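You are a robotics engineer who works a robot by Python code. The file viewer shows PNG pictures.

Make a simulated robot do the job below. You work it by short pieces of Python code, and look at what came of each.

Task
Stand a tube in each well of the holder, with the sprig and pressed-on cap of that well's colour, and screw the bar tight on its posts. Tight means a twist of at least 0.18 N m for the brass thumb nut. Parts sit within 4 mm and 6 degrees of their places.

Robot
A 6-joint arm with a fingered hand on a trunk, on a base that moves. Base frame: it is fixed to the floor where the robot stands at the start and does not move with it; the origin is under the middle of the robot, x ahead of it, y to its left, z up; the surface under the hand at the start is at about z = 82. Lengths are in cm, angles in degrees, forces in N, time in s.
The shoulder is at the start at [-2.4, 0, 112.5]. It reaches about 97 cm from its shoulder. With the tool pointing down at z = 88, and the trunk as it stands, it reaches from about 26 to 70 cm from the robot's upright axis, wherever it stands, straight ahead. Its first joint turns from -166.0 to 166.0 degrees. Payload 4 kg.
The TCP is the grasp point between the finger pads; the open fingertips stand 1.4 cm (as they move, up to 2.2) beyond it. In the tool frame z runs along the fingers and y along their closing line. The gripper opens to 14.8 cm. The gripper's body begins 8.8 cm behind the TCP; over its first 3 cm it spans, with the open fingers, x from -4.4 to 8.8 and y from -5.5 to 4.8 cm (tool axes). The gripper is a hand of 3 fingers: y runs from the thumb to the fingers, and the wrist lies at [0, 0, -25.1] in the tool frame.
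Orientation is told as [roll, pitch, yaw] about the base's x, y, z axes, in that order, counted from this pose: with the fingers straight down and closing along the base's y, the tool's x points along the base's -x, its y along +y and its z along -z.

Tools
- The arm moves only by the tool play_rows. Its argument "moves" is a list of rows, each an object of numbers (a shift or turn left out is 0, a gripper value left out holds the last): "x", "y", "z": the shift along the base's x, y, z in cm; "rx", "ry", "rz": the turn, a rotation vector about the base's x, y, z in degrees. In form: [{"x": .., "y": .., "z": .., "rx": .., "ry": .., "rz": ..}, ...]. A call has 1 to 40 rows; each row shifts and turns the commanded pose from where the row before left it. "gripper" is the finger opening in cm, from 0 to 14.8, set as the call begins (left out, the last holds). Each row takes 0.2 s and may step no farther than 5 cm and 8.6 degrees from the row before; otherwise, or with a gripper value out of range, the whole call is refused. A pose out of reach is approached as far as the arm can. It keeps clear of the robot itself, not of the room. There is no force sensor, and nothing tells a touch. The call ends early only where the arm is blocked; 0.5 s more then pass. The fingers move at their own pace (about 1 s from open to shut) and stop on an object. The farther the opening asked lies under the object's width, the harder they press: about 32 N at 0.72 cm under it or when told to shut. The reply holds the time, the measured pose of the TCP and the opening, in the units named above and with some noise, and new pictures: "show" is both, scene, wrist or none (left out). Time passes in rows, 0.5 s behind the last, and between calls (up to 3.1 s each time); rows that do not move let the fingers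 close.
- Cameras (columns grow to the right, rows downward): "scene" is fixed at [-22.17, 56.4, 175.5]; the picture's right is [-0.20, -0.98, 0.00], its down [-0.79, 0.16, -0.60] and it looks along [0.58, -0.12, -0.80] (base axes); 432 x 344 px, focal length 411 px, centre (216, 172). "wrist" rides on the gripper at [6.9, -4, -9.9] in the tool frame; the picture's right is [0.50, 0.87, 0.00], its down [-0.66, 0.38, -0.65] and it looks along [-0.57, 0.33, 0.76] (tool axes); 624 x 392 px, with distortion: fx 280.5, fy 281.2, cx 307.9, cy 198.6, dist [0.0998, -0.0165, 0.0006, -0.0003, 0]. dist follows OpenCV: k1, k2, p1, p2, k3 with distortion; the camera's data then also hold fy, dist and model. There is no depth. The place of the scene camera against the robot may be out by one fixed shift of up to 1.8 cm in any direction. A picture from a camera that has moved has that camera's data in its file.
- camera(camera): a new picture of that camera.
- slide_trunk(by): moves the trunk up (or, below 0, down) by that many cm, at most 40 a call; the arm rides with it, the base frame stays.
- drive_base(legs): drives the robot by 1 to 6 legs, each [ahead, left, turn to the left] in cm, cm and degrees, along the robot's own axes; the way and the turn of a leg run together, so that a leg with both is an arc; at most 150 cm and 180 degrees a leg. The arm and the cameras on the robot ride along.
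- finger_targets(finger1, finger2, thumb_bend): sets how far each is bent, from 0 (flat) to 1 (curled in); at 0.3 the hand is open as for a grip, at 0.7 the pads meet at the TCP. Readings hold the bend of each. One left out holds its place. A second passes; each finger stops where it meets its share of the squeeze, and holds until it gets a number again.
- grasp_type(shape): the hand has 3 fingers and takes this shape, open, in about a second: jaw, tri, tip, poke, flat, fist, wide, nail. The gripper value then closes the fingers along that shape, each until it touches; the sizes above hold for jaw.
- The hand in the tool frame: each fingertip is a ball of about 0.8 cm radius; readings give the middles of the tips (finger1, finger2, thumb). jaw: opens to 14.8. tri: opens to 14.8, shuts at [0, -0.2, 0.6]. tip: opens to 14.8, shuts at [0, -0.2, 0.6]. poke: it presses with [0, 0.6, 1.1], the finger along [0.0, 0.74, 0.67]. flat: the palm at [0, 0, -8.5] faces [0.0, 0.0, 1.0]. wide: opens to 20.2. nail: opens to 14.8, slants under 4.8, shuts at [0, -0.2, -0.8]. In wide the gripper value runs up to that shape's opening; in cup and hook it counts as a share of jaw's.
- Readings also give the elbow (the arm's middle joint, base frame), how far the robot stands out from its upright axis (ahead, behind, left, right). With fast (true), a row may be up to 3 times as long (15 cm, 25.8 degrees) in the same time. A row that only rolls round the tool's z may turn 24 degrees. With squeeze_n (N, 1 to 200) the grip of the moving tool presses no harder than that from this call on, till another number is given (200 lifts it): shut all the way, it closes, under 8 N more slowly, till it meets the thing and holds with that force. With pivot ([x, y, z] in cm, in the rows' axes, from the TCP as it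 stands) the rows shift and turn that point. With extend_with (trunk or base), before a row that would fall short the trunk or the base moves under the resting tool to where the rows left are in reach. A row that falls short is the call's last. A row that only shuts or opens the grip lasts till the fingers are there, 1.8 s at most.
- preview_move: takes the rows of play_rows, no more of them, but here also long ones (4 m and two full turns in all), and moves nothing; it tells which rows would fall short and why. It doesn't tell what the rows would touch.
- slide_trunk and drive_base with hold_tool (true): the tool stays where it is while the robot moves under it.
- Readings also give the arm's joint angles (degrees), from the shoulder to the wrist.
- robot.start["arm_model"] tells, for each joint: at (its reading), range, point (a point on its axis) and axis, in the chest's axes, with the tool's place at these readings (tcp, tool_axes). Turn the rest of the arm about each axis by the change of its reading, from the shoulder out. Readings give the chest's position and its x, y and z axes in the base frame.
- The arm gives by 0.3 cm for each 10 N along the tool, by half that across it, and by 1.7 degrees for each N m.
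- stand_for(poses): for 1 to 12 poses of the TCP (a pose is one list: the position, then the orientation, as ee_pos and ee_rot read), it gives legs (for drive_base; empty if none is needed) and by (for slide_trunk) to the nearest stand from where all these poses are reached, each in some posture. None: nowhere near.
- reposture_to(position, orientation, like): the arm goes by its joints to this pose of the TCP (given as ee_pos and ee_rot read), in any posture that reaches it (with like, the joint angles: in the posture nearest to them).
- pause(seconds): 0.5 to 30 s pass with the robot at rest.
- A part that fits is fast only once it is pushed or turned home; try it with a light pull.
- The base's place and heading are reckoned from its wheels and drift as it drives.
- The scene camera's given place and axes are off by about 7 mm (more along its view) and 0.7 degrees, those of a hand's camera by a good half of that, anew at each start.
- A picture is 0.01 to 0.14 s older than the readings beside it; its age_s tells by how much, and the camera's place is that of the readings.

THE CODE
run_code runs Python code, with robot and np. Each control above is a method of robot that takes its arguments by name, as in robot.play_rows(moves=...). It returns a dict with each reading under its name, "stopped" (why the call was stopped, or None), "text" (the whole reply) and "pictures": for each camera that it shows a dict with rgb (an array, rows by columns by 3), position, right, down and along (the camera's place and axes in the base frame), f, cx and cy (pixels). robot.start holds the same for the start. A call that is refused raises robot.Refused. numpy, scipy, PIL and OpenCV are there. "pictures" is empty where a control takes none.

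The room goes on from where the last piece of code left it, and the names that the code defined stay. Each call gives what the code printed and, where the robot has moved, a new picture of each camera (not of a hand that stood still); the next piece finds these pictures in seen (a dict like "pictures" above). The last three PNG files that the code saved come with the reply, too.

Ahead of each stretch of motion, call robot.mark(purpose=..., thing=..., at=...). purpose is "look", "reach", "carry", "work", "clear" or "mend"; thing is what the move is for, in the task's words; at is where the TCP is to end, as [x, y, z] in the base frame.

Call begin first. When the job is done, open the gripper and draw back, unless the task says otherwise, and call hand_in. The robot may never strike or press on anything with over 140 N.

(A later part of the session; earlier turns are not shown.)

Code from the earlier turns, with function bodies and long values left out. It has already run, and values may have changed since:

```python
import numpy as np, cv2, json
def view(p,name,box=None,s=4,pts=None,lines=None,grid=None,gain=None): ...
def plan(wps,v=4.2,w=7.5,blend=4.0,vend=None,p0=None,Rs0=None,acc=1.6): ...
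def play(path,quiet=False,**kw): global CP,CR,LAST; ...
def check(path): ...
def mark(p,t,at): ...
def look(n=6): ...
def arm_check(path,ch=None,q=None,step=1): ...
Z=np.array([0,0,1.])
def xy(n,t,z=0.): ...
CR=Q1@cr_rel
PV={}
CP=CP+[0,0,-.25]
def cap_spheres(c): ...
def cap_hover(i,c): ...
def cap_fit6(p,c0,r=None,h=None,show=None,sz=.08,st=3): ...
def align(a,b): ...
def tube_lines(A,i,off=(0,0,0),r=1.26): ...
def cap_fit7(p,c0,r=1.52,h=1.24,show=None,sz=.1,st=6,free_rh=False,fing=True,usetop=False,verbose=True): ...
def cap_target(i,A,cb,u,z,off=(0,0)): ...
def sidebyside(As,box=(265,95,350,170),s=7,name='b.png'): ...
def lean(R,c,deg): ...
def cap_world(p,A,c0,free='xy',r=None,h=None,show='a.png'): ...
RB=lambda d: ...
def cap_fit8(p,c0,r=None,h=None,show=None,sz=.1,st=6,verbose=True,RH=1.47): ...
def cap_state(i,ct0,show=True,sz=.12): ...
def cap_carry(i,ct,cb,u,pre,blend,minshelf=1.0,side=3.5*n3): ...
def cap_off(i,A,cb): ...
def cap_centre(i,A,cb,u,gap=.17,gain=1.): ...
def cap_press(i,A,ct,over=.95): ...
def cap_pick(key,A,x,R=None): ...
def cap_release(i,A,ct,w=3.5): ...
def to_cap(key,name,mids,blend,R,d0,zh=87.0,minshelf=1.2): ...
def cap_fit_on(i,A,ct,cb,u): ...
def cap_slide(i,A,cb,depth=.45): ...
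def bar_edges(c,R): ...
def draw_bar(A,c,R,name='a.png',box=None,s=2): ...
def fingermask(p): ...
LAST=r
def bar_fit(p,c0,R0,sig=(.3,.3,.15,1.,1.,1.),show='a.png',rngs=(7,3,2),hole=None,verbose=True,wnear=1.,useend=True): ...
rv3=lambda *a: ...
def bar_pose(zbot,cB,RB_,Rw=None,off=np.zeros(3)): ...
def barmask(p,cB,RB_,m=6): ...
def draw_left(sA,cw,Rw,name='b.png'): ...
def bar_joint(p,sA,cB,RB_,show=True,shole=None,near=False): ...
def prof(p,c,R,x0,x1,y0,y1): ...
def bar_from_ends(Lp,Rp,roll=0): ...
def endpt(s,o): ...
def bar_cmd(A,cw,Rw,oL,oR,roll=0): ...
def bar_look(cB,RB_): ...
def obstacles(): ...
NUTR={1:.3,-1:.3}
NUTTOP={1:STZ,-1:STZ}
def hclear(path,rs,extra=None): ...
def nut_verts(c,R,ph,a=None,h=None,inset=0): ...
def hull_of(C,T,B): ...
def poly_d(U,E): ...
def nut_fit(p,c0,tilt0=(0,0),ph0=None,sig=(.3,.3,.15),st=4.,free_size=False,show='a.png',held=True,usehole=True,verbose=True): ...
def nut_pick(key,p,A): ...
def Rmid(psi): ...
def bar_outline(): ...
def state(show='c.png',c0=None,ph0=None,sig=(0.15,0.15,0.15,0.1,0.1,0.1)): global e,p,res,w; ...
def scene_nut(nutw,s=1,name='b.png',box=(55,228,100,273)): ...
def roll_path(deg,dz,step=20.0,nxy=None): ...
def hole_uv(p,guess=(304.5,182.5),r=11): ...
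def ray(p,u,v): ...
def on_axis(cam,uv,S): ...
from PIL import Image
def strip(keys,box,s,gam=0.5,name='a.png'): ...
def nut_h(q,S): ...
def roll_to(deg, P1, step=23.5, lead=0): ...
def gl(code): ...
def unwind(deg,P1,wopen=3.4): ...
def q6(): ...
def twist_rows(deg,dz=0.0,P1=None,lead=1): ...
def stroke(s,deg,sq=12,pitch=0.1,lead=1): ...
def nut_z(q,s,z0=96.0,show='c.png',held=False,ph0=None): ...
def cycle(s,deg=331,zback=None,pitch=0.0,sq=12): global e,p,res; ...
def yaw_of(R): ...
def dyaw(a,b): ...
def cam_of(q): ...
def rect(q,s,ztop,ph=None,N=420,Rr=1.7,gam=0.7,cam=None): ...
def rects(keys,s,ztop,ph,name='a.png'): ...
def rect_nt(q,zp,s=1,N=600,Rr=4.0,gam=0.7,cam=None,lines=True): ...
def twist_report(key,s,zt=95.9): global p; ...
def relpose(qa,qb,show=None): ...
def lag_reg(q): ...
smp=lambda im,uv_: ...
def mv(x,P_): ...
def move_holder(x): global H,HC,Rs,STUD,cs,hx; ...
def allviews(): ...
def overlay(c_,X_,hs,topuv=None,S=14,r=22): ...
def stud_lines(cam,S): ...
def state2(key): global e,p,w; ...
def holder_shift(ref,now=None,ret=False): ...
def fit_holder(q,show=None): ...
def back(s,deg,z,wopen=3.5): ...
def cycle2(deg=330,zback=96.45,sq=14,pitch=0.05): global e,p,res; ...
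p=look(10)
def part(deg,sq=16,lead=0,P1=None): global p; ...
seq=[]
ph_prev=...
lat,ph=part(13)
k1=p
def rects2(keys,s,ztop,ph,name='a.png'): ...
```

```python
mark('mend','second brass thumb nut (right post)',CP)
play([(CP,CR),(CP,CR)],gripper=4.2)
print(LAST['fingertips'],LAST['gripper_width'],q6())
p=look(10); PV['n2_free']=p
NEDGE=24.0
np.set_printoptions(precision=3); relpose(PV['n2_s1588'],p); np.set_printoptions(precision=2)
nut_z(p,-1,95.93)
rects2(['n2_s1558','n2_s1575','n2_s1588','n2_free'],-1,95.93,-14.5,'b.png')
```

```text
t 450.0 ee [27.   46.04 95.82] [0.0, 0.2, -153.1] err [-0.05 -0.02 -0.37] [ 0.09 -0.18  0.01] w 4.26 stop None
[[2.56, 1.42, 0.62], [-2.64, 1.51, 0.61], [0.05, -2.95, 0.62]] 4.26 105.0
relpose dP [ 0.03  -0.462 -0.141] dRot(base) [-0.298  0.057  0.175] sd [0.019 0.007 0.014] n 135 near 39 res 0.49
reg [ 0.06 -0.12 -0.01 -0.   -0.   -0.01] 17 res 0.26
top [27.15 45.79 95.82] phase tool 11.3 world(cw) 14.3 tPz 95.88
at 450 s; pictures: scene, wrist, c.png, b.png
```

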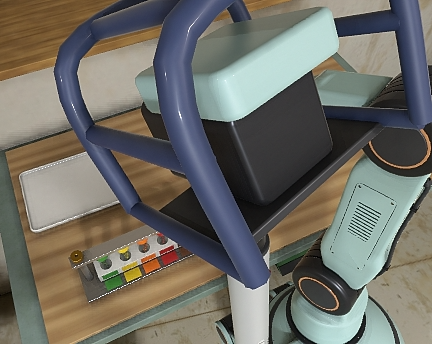

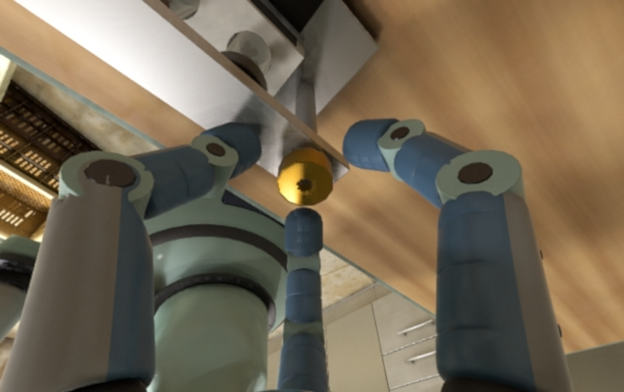

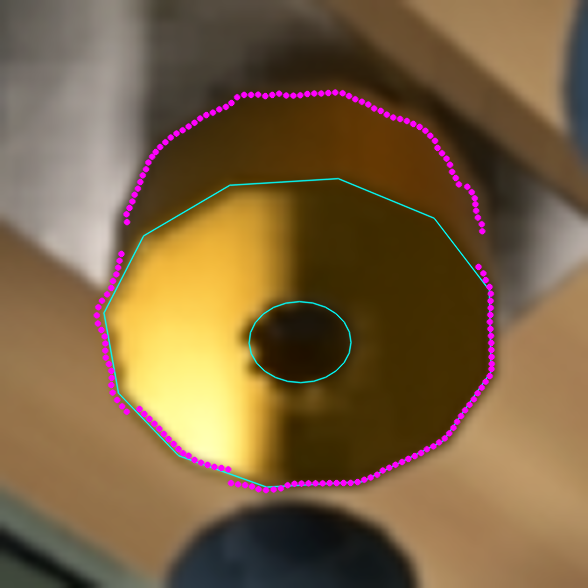

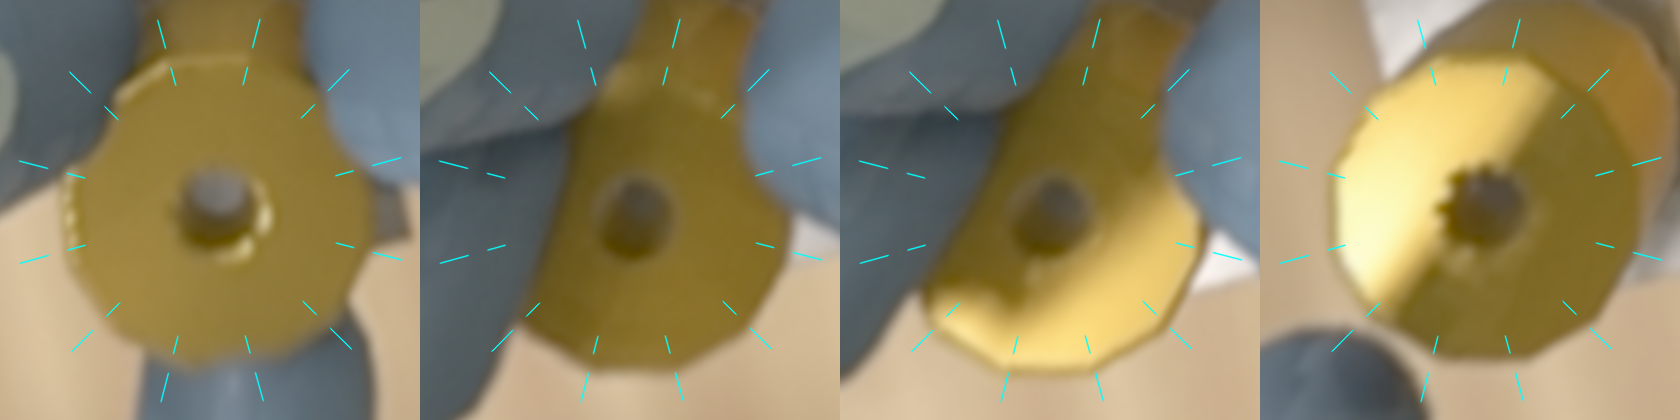

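```python
mark('work','second brass thumb nut (right post)',CP)
play([(CP+Z*0.05,CR),(CP+Z*0.05,CR)],gripper=0.0,squeeze_n=22)
p=look(8); PV['n2_c0']=p; print(LAST['fingertips'],LAST['gripper_width'],q6())
np.set_printoptions(precision=3); relpose(PV['n2_free'],p); np.set_printoptions(precision=2)
lat,ph=part(20); PV['n2_c1']=p
strip(['n2_c0','n2_c1'],(240,110,370,240),7,0.6)
rects2(['n2_free','n2_c0','n2_c1'],-1,95.93,-14.5,'b.png')
```

```text
t 452.7 ee [26.97 46.12 95.99] [0.0, 0.1, -153.0] err [-0.08  0.06 -0.25] [ 0.05 -0.09  0.11] w 1.96 stop None
[[1.6, 0.81, 0.56], [-1.58, 1.04, 0.58], [0.05, -1.47, 0.5]] 1.96 105.1
relpose dP [0.009 0.13  0.052] dRot(base) [-0.121  0.041  0.056] sd [0.016 0.006 0.011] n 134 near 42 res 0.33
turned 1608.0 tips [[1.78, 0.75, 0.54], [-1.51, 0.8, 0.53], [0.05, -1.45, 0.59]] lateral [-0.24  0.06] w 1.91 q6 125.2 lag 0.01 0.13 err [-0.13  0.02 -0.21]
reg [ 0.06 -0.02 -0.01 -0.   -0.   -0.02] 29 res 0.17
top [27.13 45.77 95.85] phase tool 23.6 world(cw) 16.6 tPz 96.1
at 454 s; pictures: scene, wrist, c.png, a.png, b.png
```

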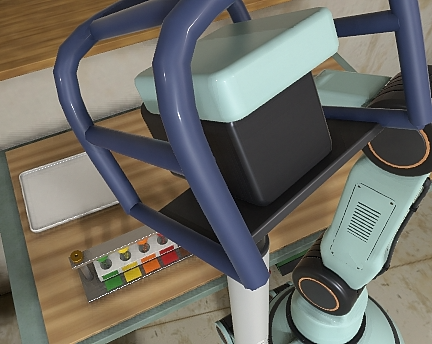

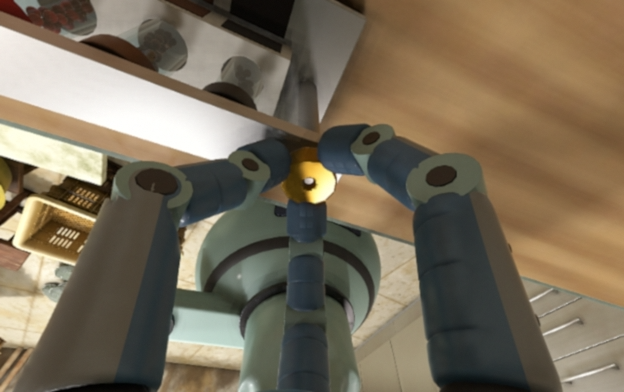

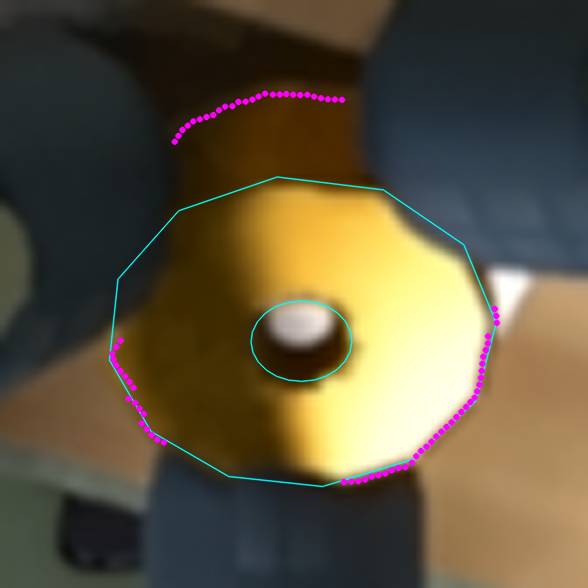

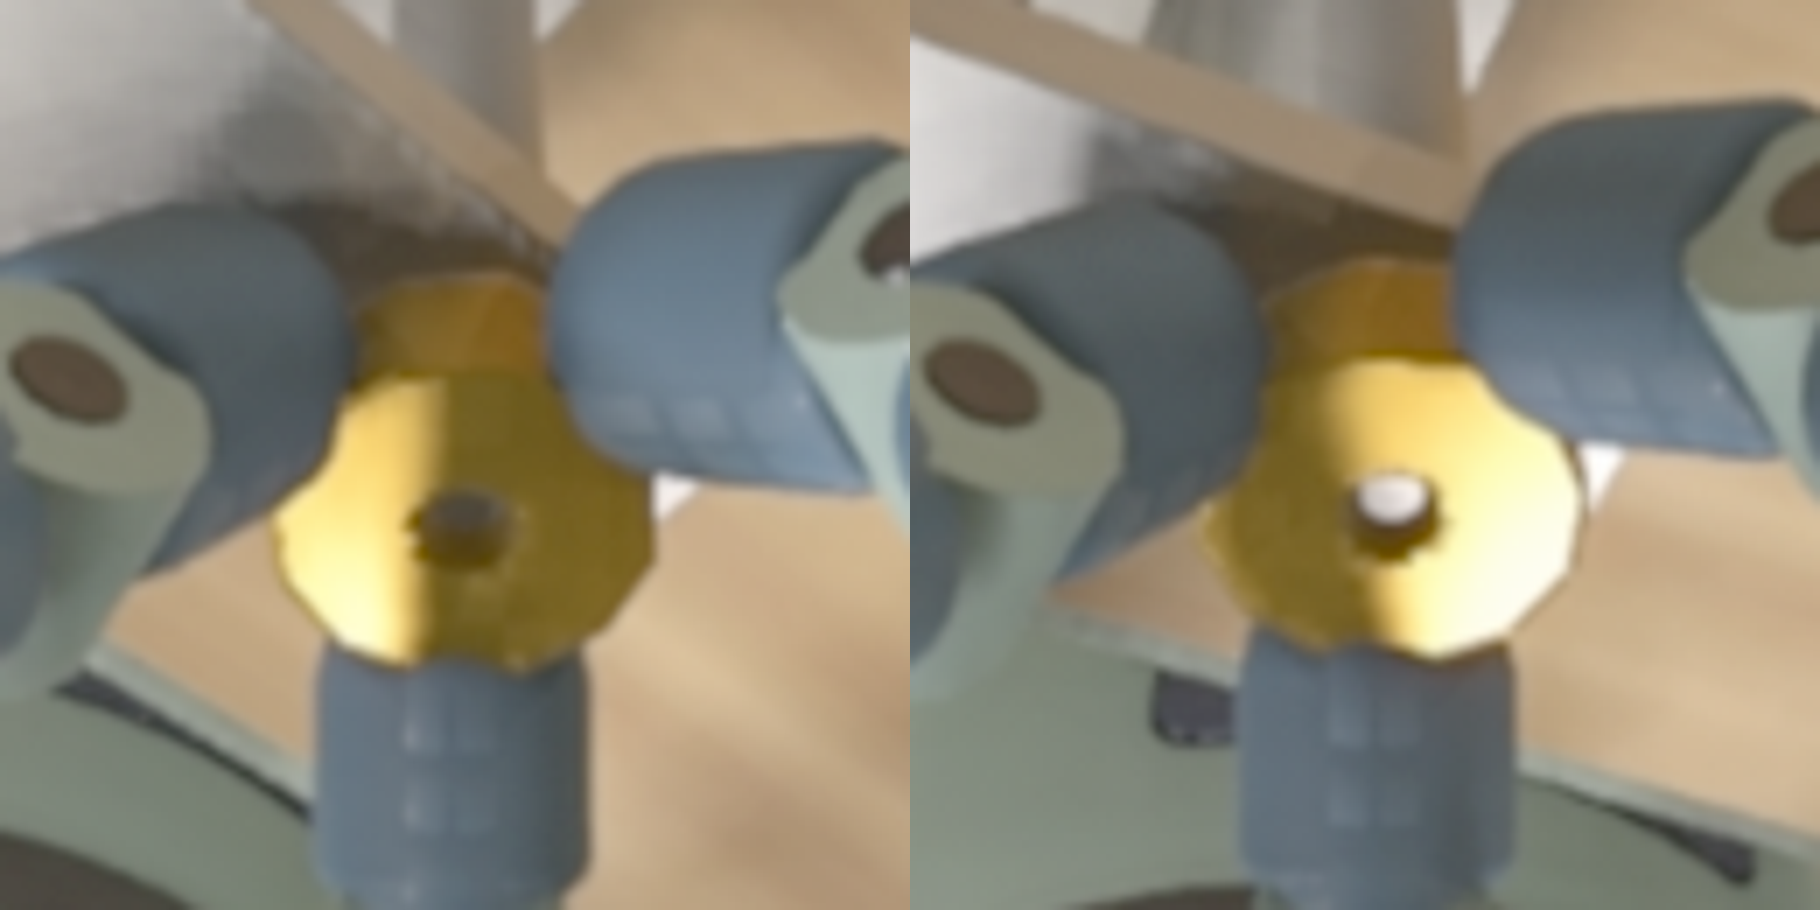

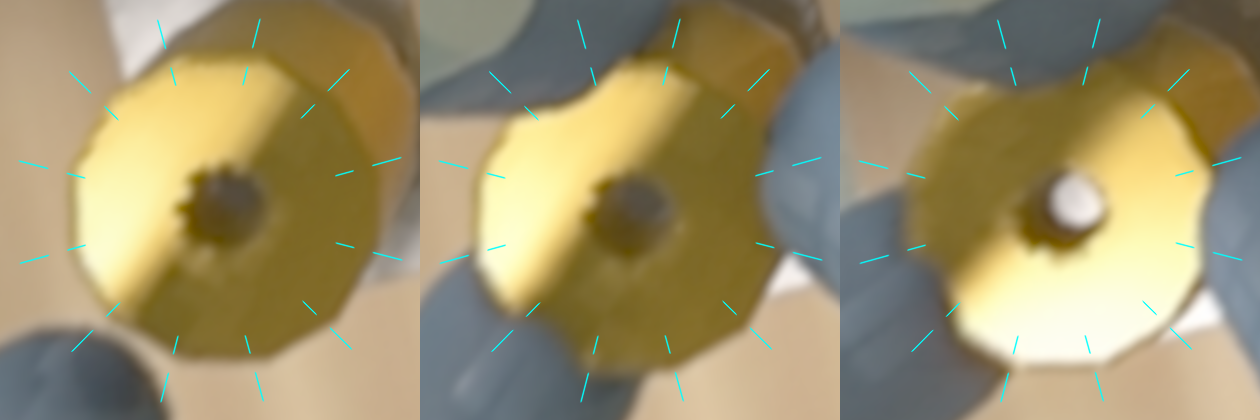

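```python
prev=PV['n2_c1']; hold=[]
for i in range(2):
    r_=robot.pause(seconds=0.5); LAST=r_
    p=look(6); hold.append(p); sr=p['src']
    print(r_['time_s'],r_['fingertips'],r_['gripper_width'],r_['joint angles'][6],r_['ee_pos'],'lag %.2f %.2f'%(dyaw(sr['ee'][1],sr['cmd'][1]),dyaw(sr['cam'][1],sr['cmd'][1])))
    np.set_printoptions(precision=3); relpose(prev,p); np.set_printoptions(precision=2); prev=p
strip(['n2_c1']+hold,(255,115,355,230),6,0.6)
d_=np.abs(PV['n2_c1']['rgb'].astype(float)-hold[-1]['rgb']).mean(2)
Image.fromarray(np.clip(d_*8,0,255).astype(np.uint8)).resize((1248,784)).save('b.png')
```

```text
454.1 [[1.6, 1.01, 0.57], [-1.65, 0.56, 0.52], [0.05, -1.45, 0.59]] 1.92 125.2 [26.92, 46.07, 96.02] lag 0.21 0.26
relpose dP [-0.012  0.022  0.008] dRot(base) [-0.012 -0.091  0.16 ] sd [0.006 0.004 0.004] n 212 near 77 res 0.13
454.6 [[1.6, 1.01, 0.57], [-1.65, 0.61, 0.48], [0.05, -1.45, 0.59]] 1.93 125.3 [26.9, 46.08, 96.03] lag 0.11 0.19
relpose dP [-0.02   0.007  0.006] dRot(base) [ 0.003 -0.002 -0.071] sd [0.004 0.003 0.003] n 203 near 75 res 0.07
at 455 s; pictures: scene, wrist, a.png, b.png
```

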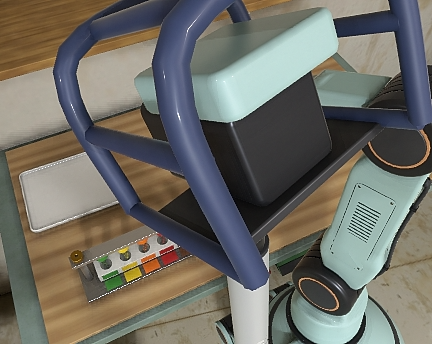

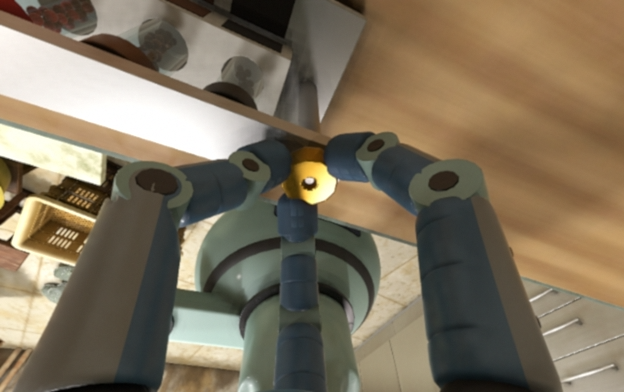

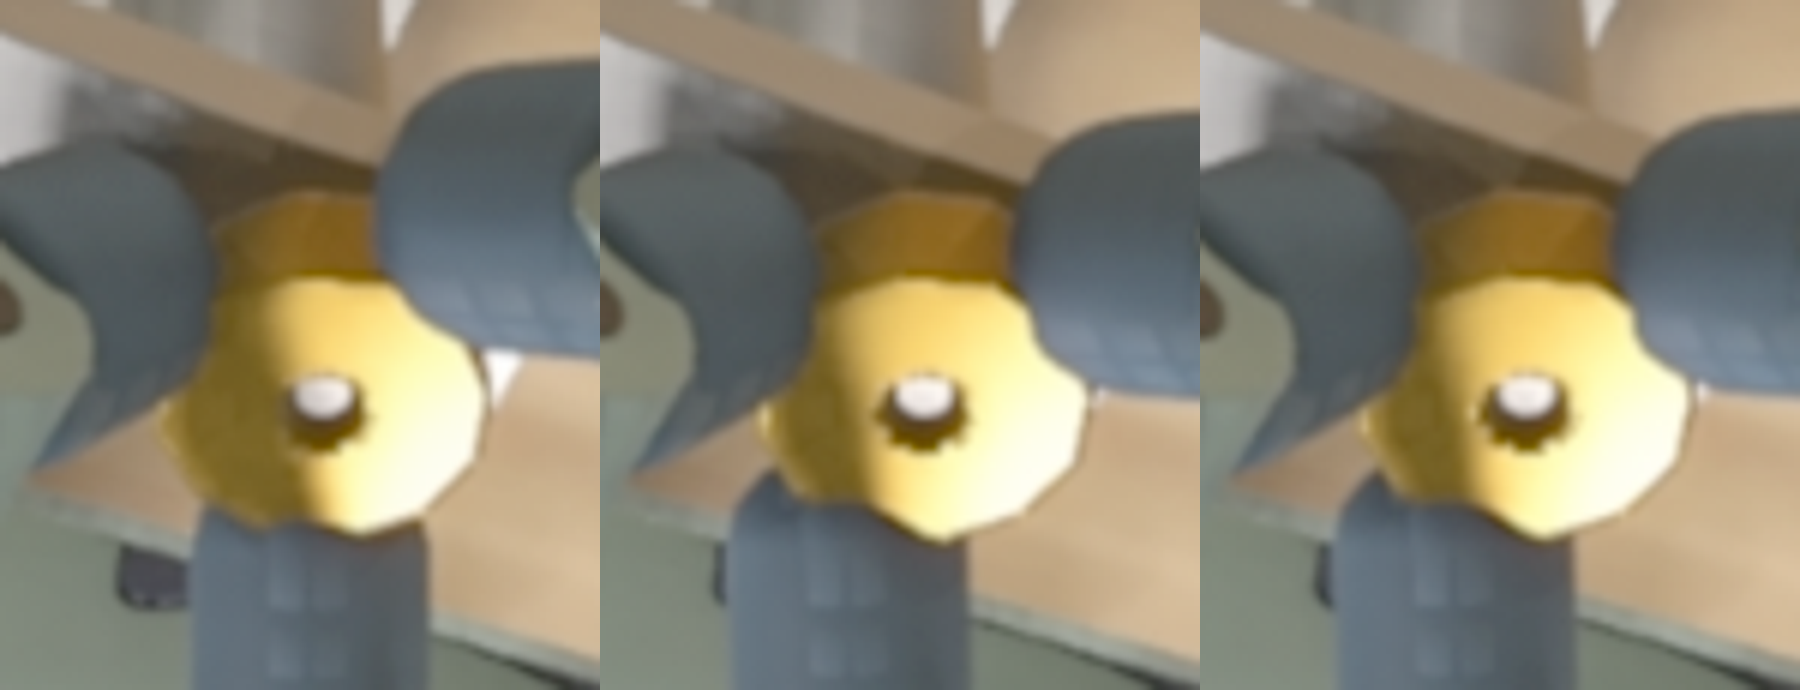

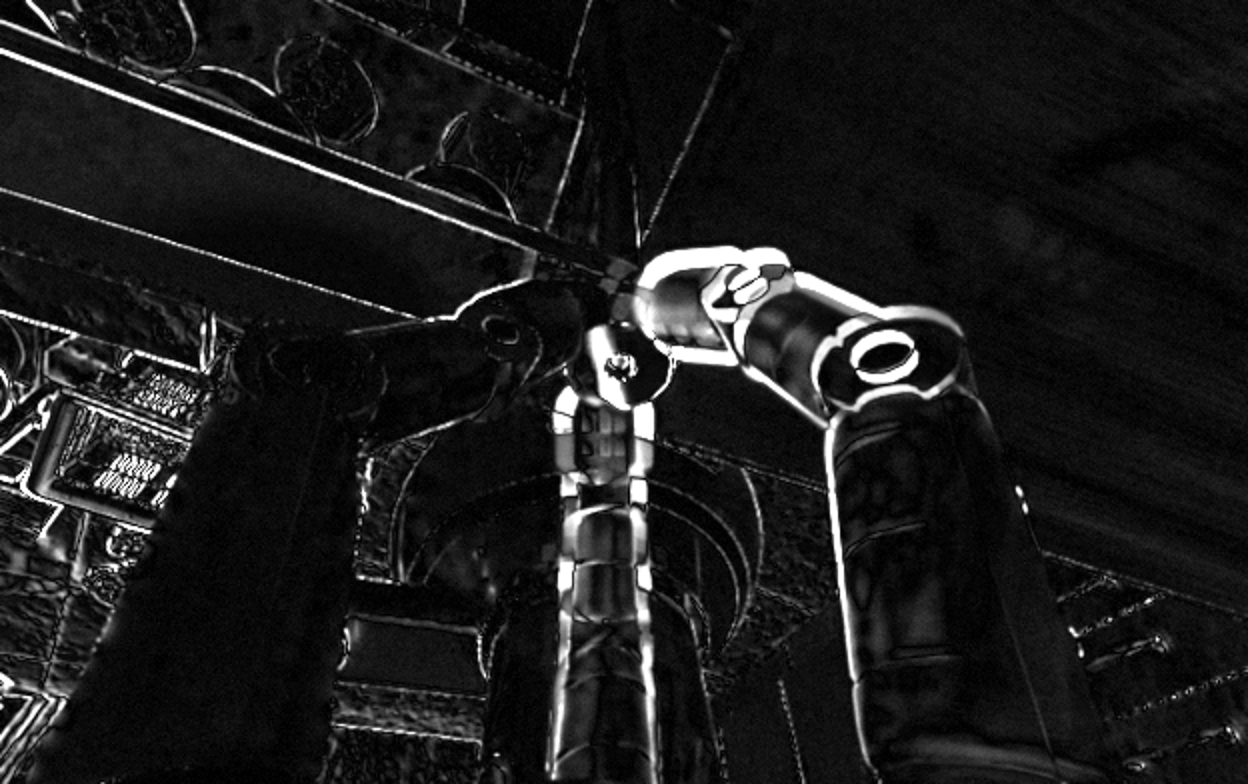

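```python
PV['n2_h1'],PV['n2_h2']=hold
def rectc(q,s,zt_,ph,N=560):
    return rect(q,s,zt_,ph,N=N,gam=0.8)
Image.fromarray(np.concatenate([rectc(PV[k],-1,95.87,-14.5) for k in ['n2_c1','n2_h1','n2_h2']],1)).save('a.png')
for k_ in ['n2_c0','n2_c1','n2_h1','n2_h2']:
    nut_z(PV[k_],-1,95.87,held=True,show='c.png')
strip(['n2_c1','n2_h1'],(275,140,345,212),13,0.8,'b.png')
```

```text
reg [ 0.05 -0.04 -0.01 -0.   -0.   -0.01] 18 res 0.33
top [27.1  45.82 95.97] phase tool 12.1 world(cw) 15.1 tPz 96.06
reg [ 0.06 -0.02 -0.01 -0.   -0.   -0.02] 29 res 0.17
top [27.13 45.77 95.85] phase tool 23.4 world(cw) 16.5 tPz 96.1
reg [ 0.08  0.02 -0.01 -0.   -0.   -0.02] 28 res 0.22
top [27.14 45.75 95.82] phase tool 23.1 world(cw) 16.0 tPz 96.08
reg [ 0.08  0.02 -0.   -0.   -0.   -0.02] 28 res 0.2
top [27.14 45.76 95.83] phase tool 23.2 world(cw) 16.2 tPz 96.1
at 455 s; pictures: a.png, c.png, b.png
```

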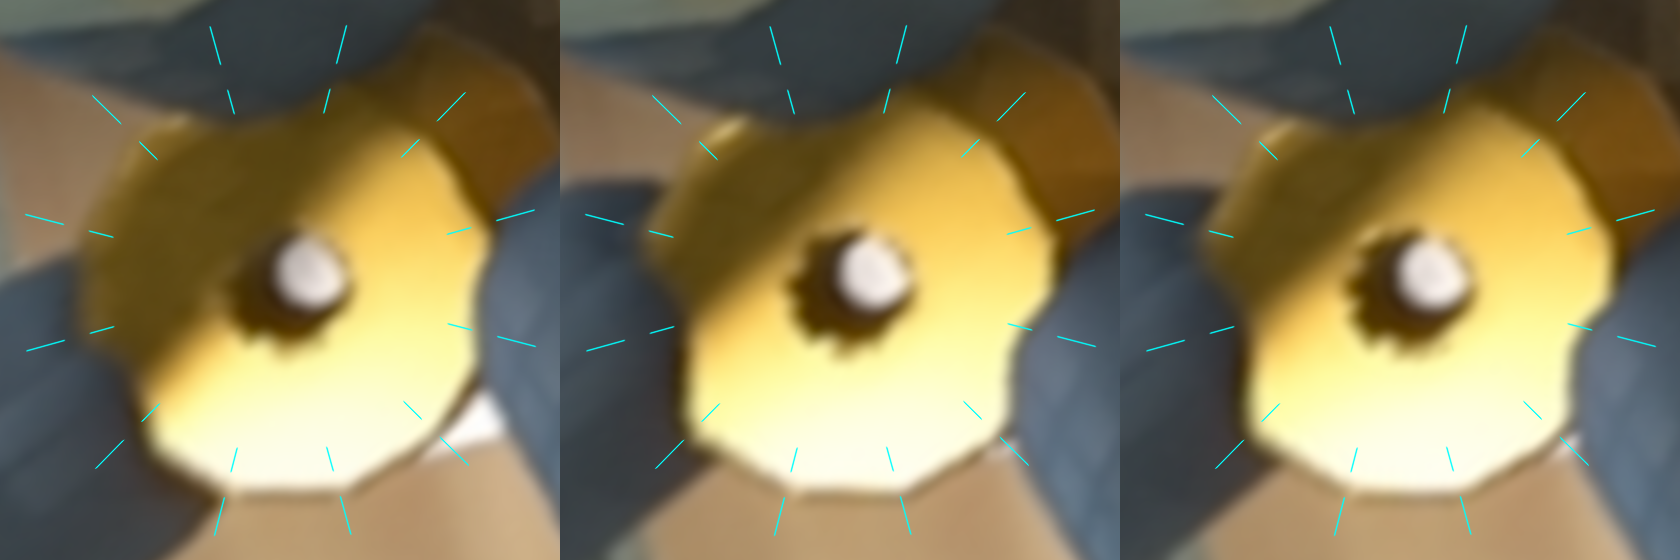

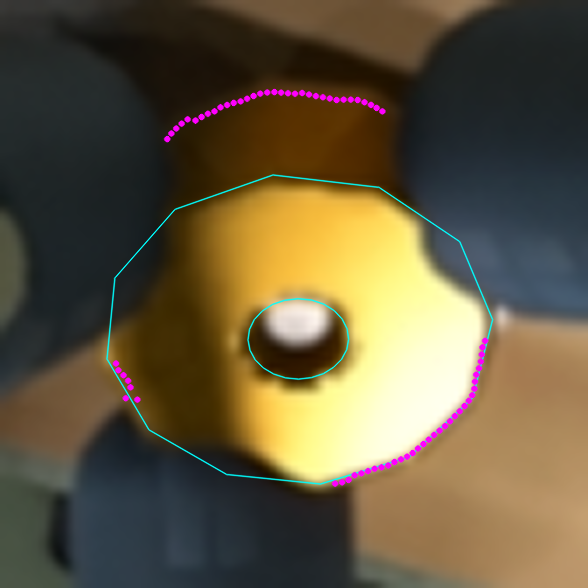

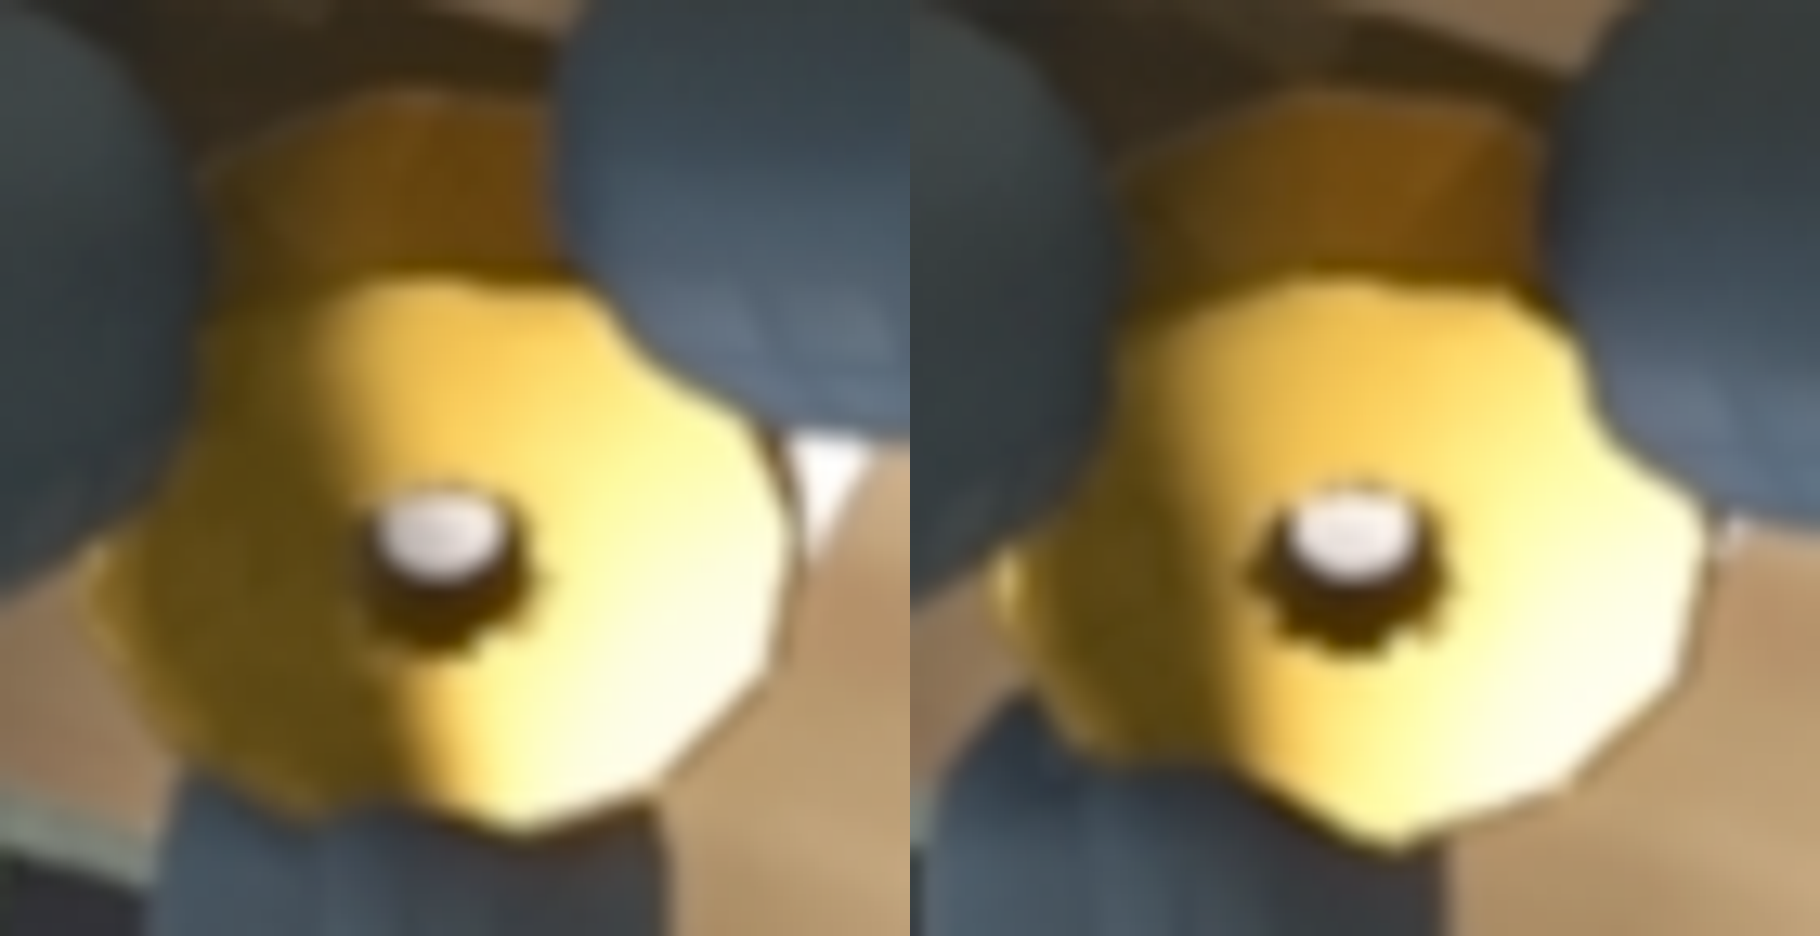

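```python
NUTR[-1]=1.3; NUTTOP[-1]=95.95
Pend=xy(45,49,106.5)
wps=[(CP+Z*0.15,CR),(CP+Z*4.0,CR),(Pend,CR)]
path=[(CP+Z*0.1,CR)]+plan(wps[1:],v=3.5,w=7.5,blend=3.0,acc=1.0)
print(len(path),check(path)); ac=arm_check(path); print(ac)
assert ac['ok'] and ac['shelf']>1.2
mark('clear','second brass thumb nut (right post)',Pend)
play(path,gripper=10.0)
p=look(12); PV['end']=p
view(p,'a.png',s=3)
x_,sNow=holder_shift(PV['sc_off2'])
strip([sNow],(55,205,215,315),8,0.9,'b.png')
```

```text
10 every row is in reach
{'ok': True, 'shelf': np.float64(12.45592588891169), 'qmin': array([-33.48, -16.79,   0.  , 102.36,  -6.24,  51.38, 124.82]), 'qmax': array([-22.07,  -2.61,   0.  , 133.2 ,  -4.95,  71.29, 134.98]), 'qend': array([-33.48,  -2.61,   0.  , 102.36,  -6.24,  71.29, 134.98]), 'dq': np.float64(5.86332258718771)}
t 457.7 ee [ 31.91  58.27 106.39] [0.1, 0.0, -173.2] err [-0.02 -0.1  -0.11] [-0.1  -0.01 -0.09] w 9.71 stop None
holder shift [-0.   -0.   -0.02  0.99] 1.12
at 458 s; pictures: scene, wrist, a.png, b.png
```

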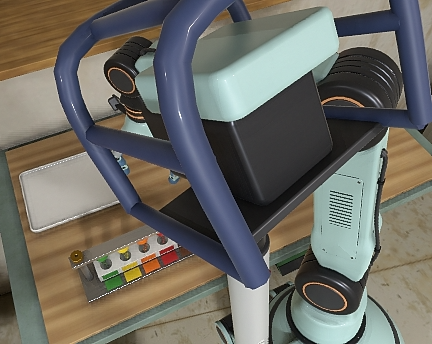

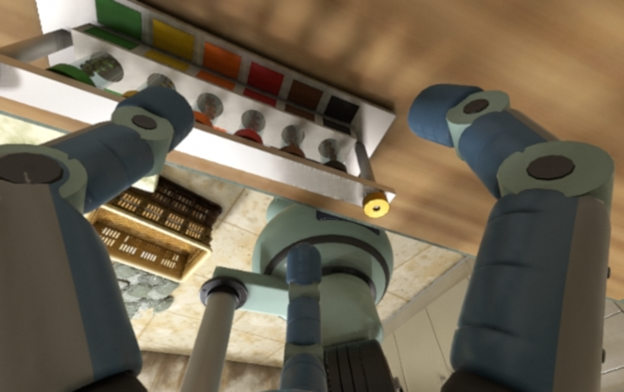

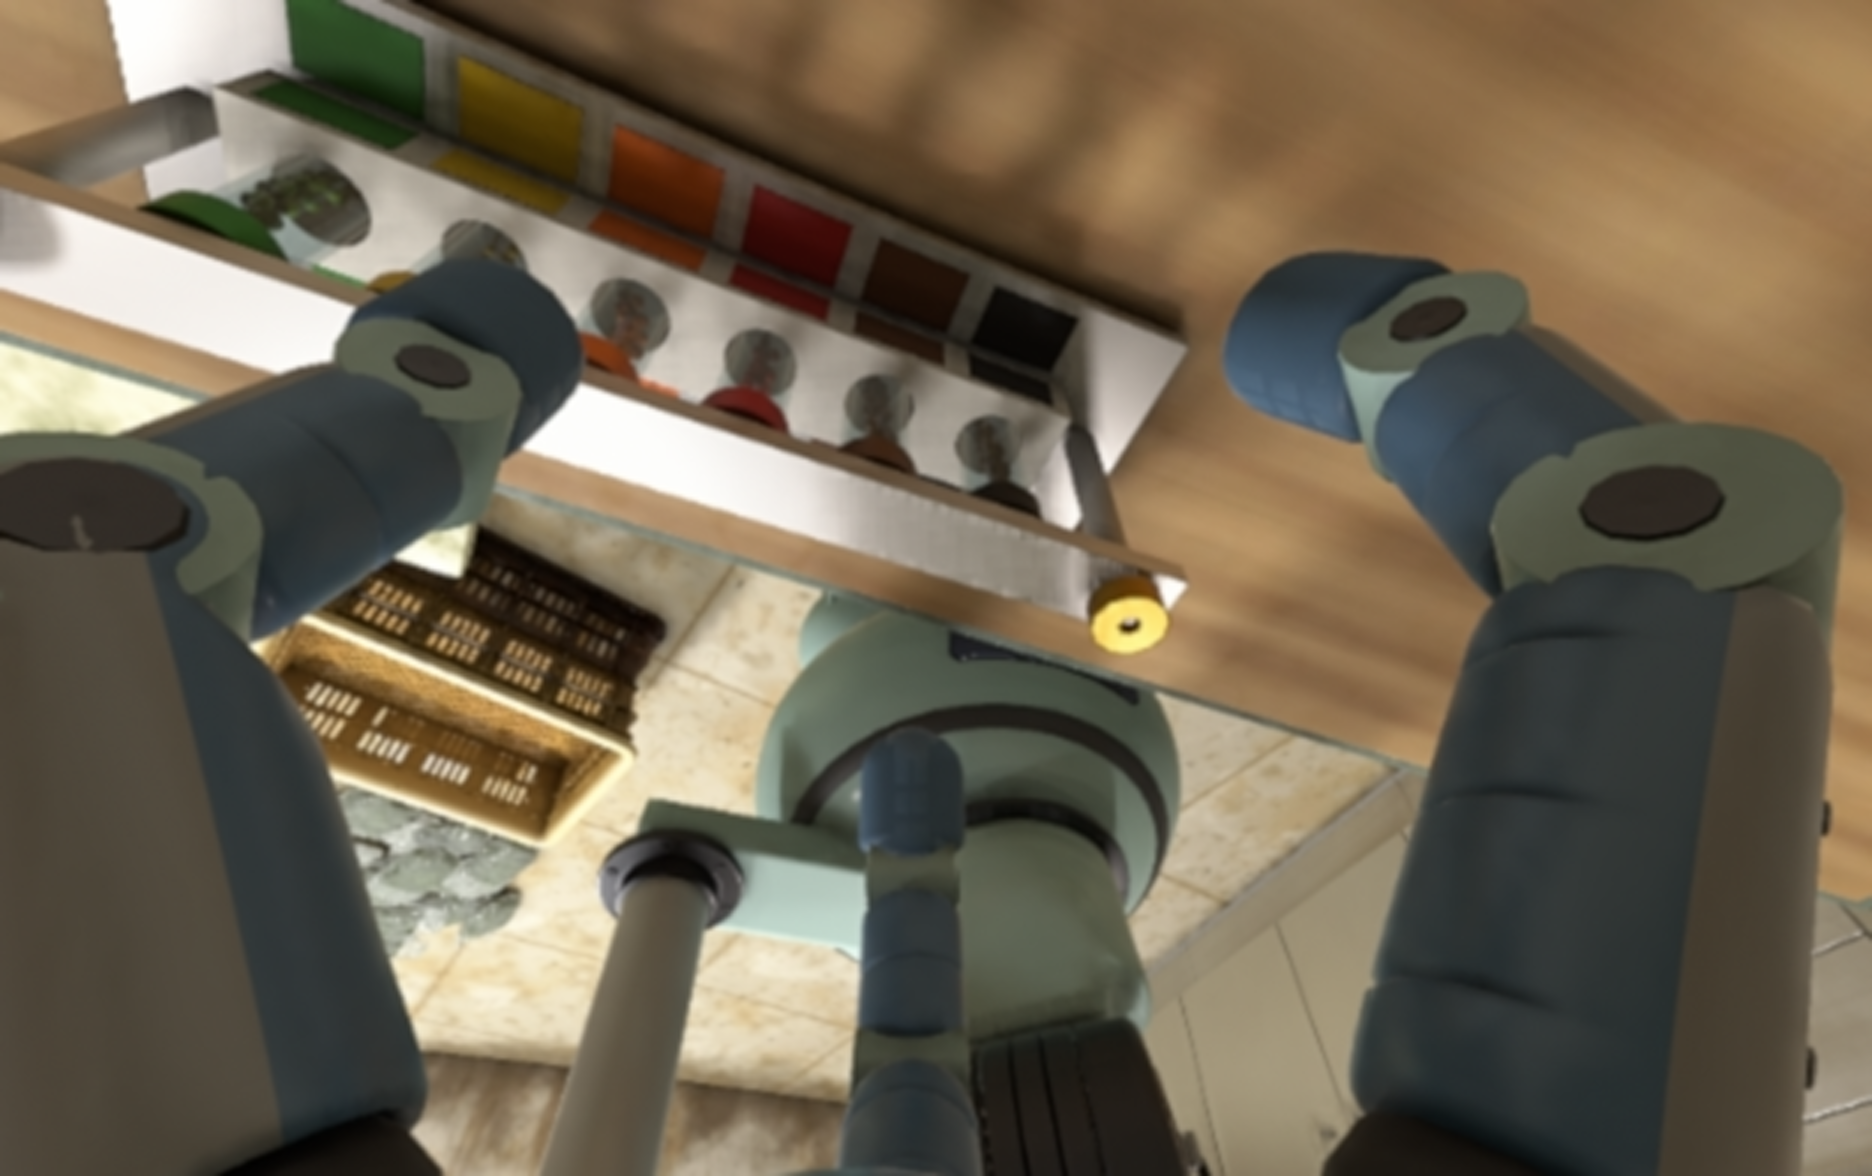

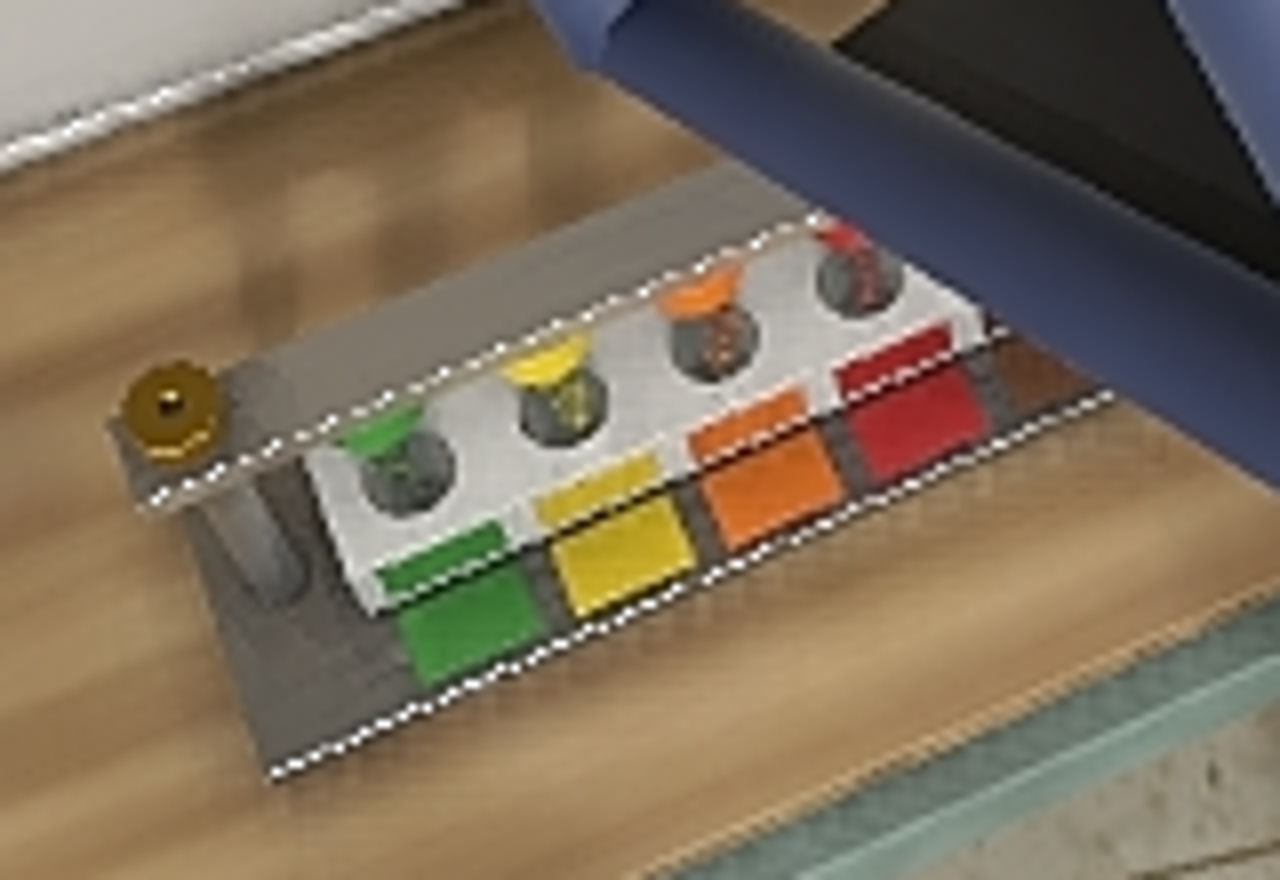

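```python
nut_z(p,-1,95.9)
Image.fromarray(np.concatenate([rect(PV['n2_free'],-1,95.87,-15.5,gam=0.9),rect(p,-1,95.9,-15.5,gam=1.3)],1)).save('a.png')
strip([PV['sc_off2'],sNow],(64,243,92,271),22,0.8,'b.png')
print(LAST['gripper_width'],LAST['ee_pos'])
```

```text
reg [-0.1  -0.13  0.01 -0.01  0.01 -0.2 ] 159 res 0.43
top [27.06 45.85 96.13] phase tool 12.5 world(cw) 5.8 tPz 106.44
9.71 [31.91, 58.27, 106.39]
at 458 s; pictures: c.png, a.png, b.png
```

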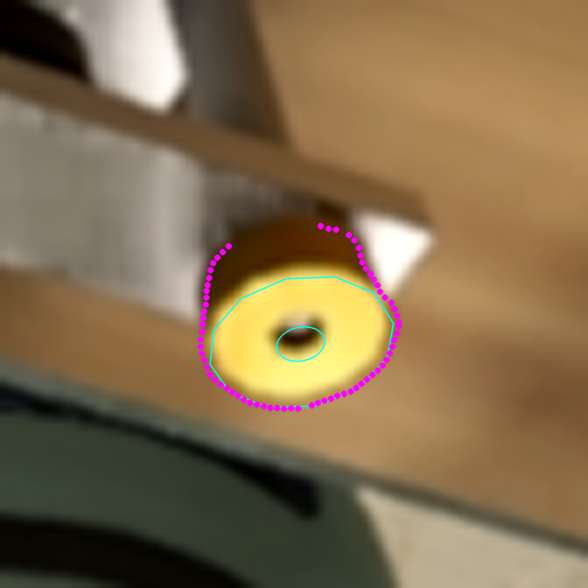

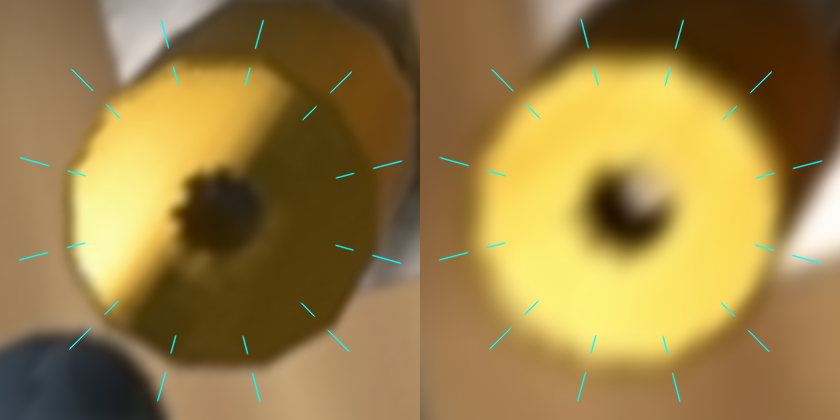

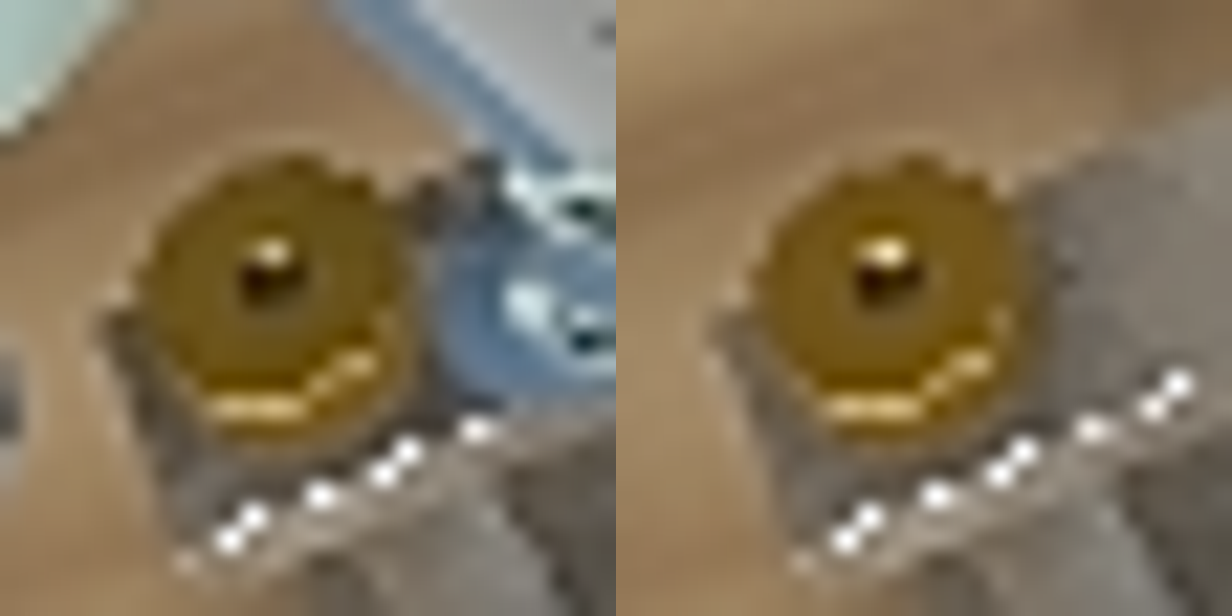

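Request:
hand_in()

```text
Handed in.
```

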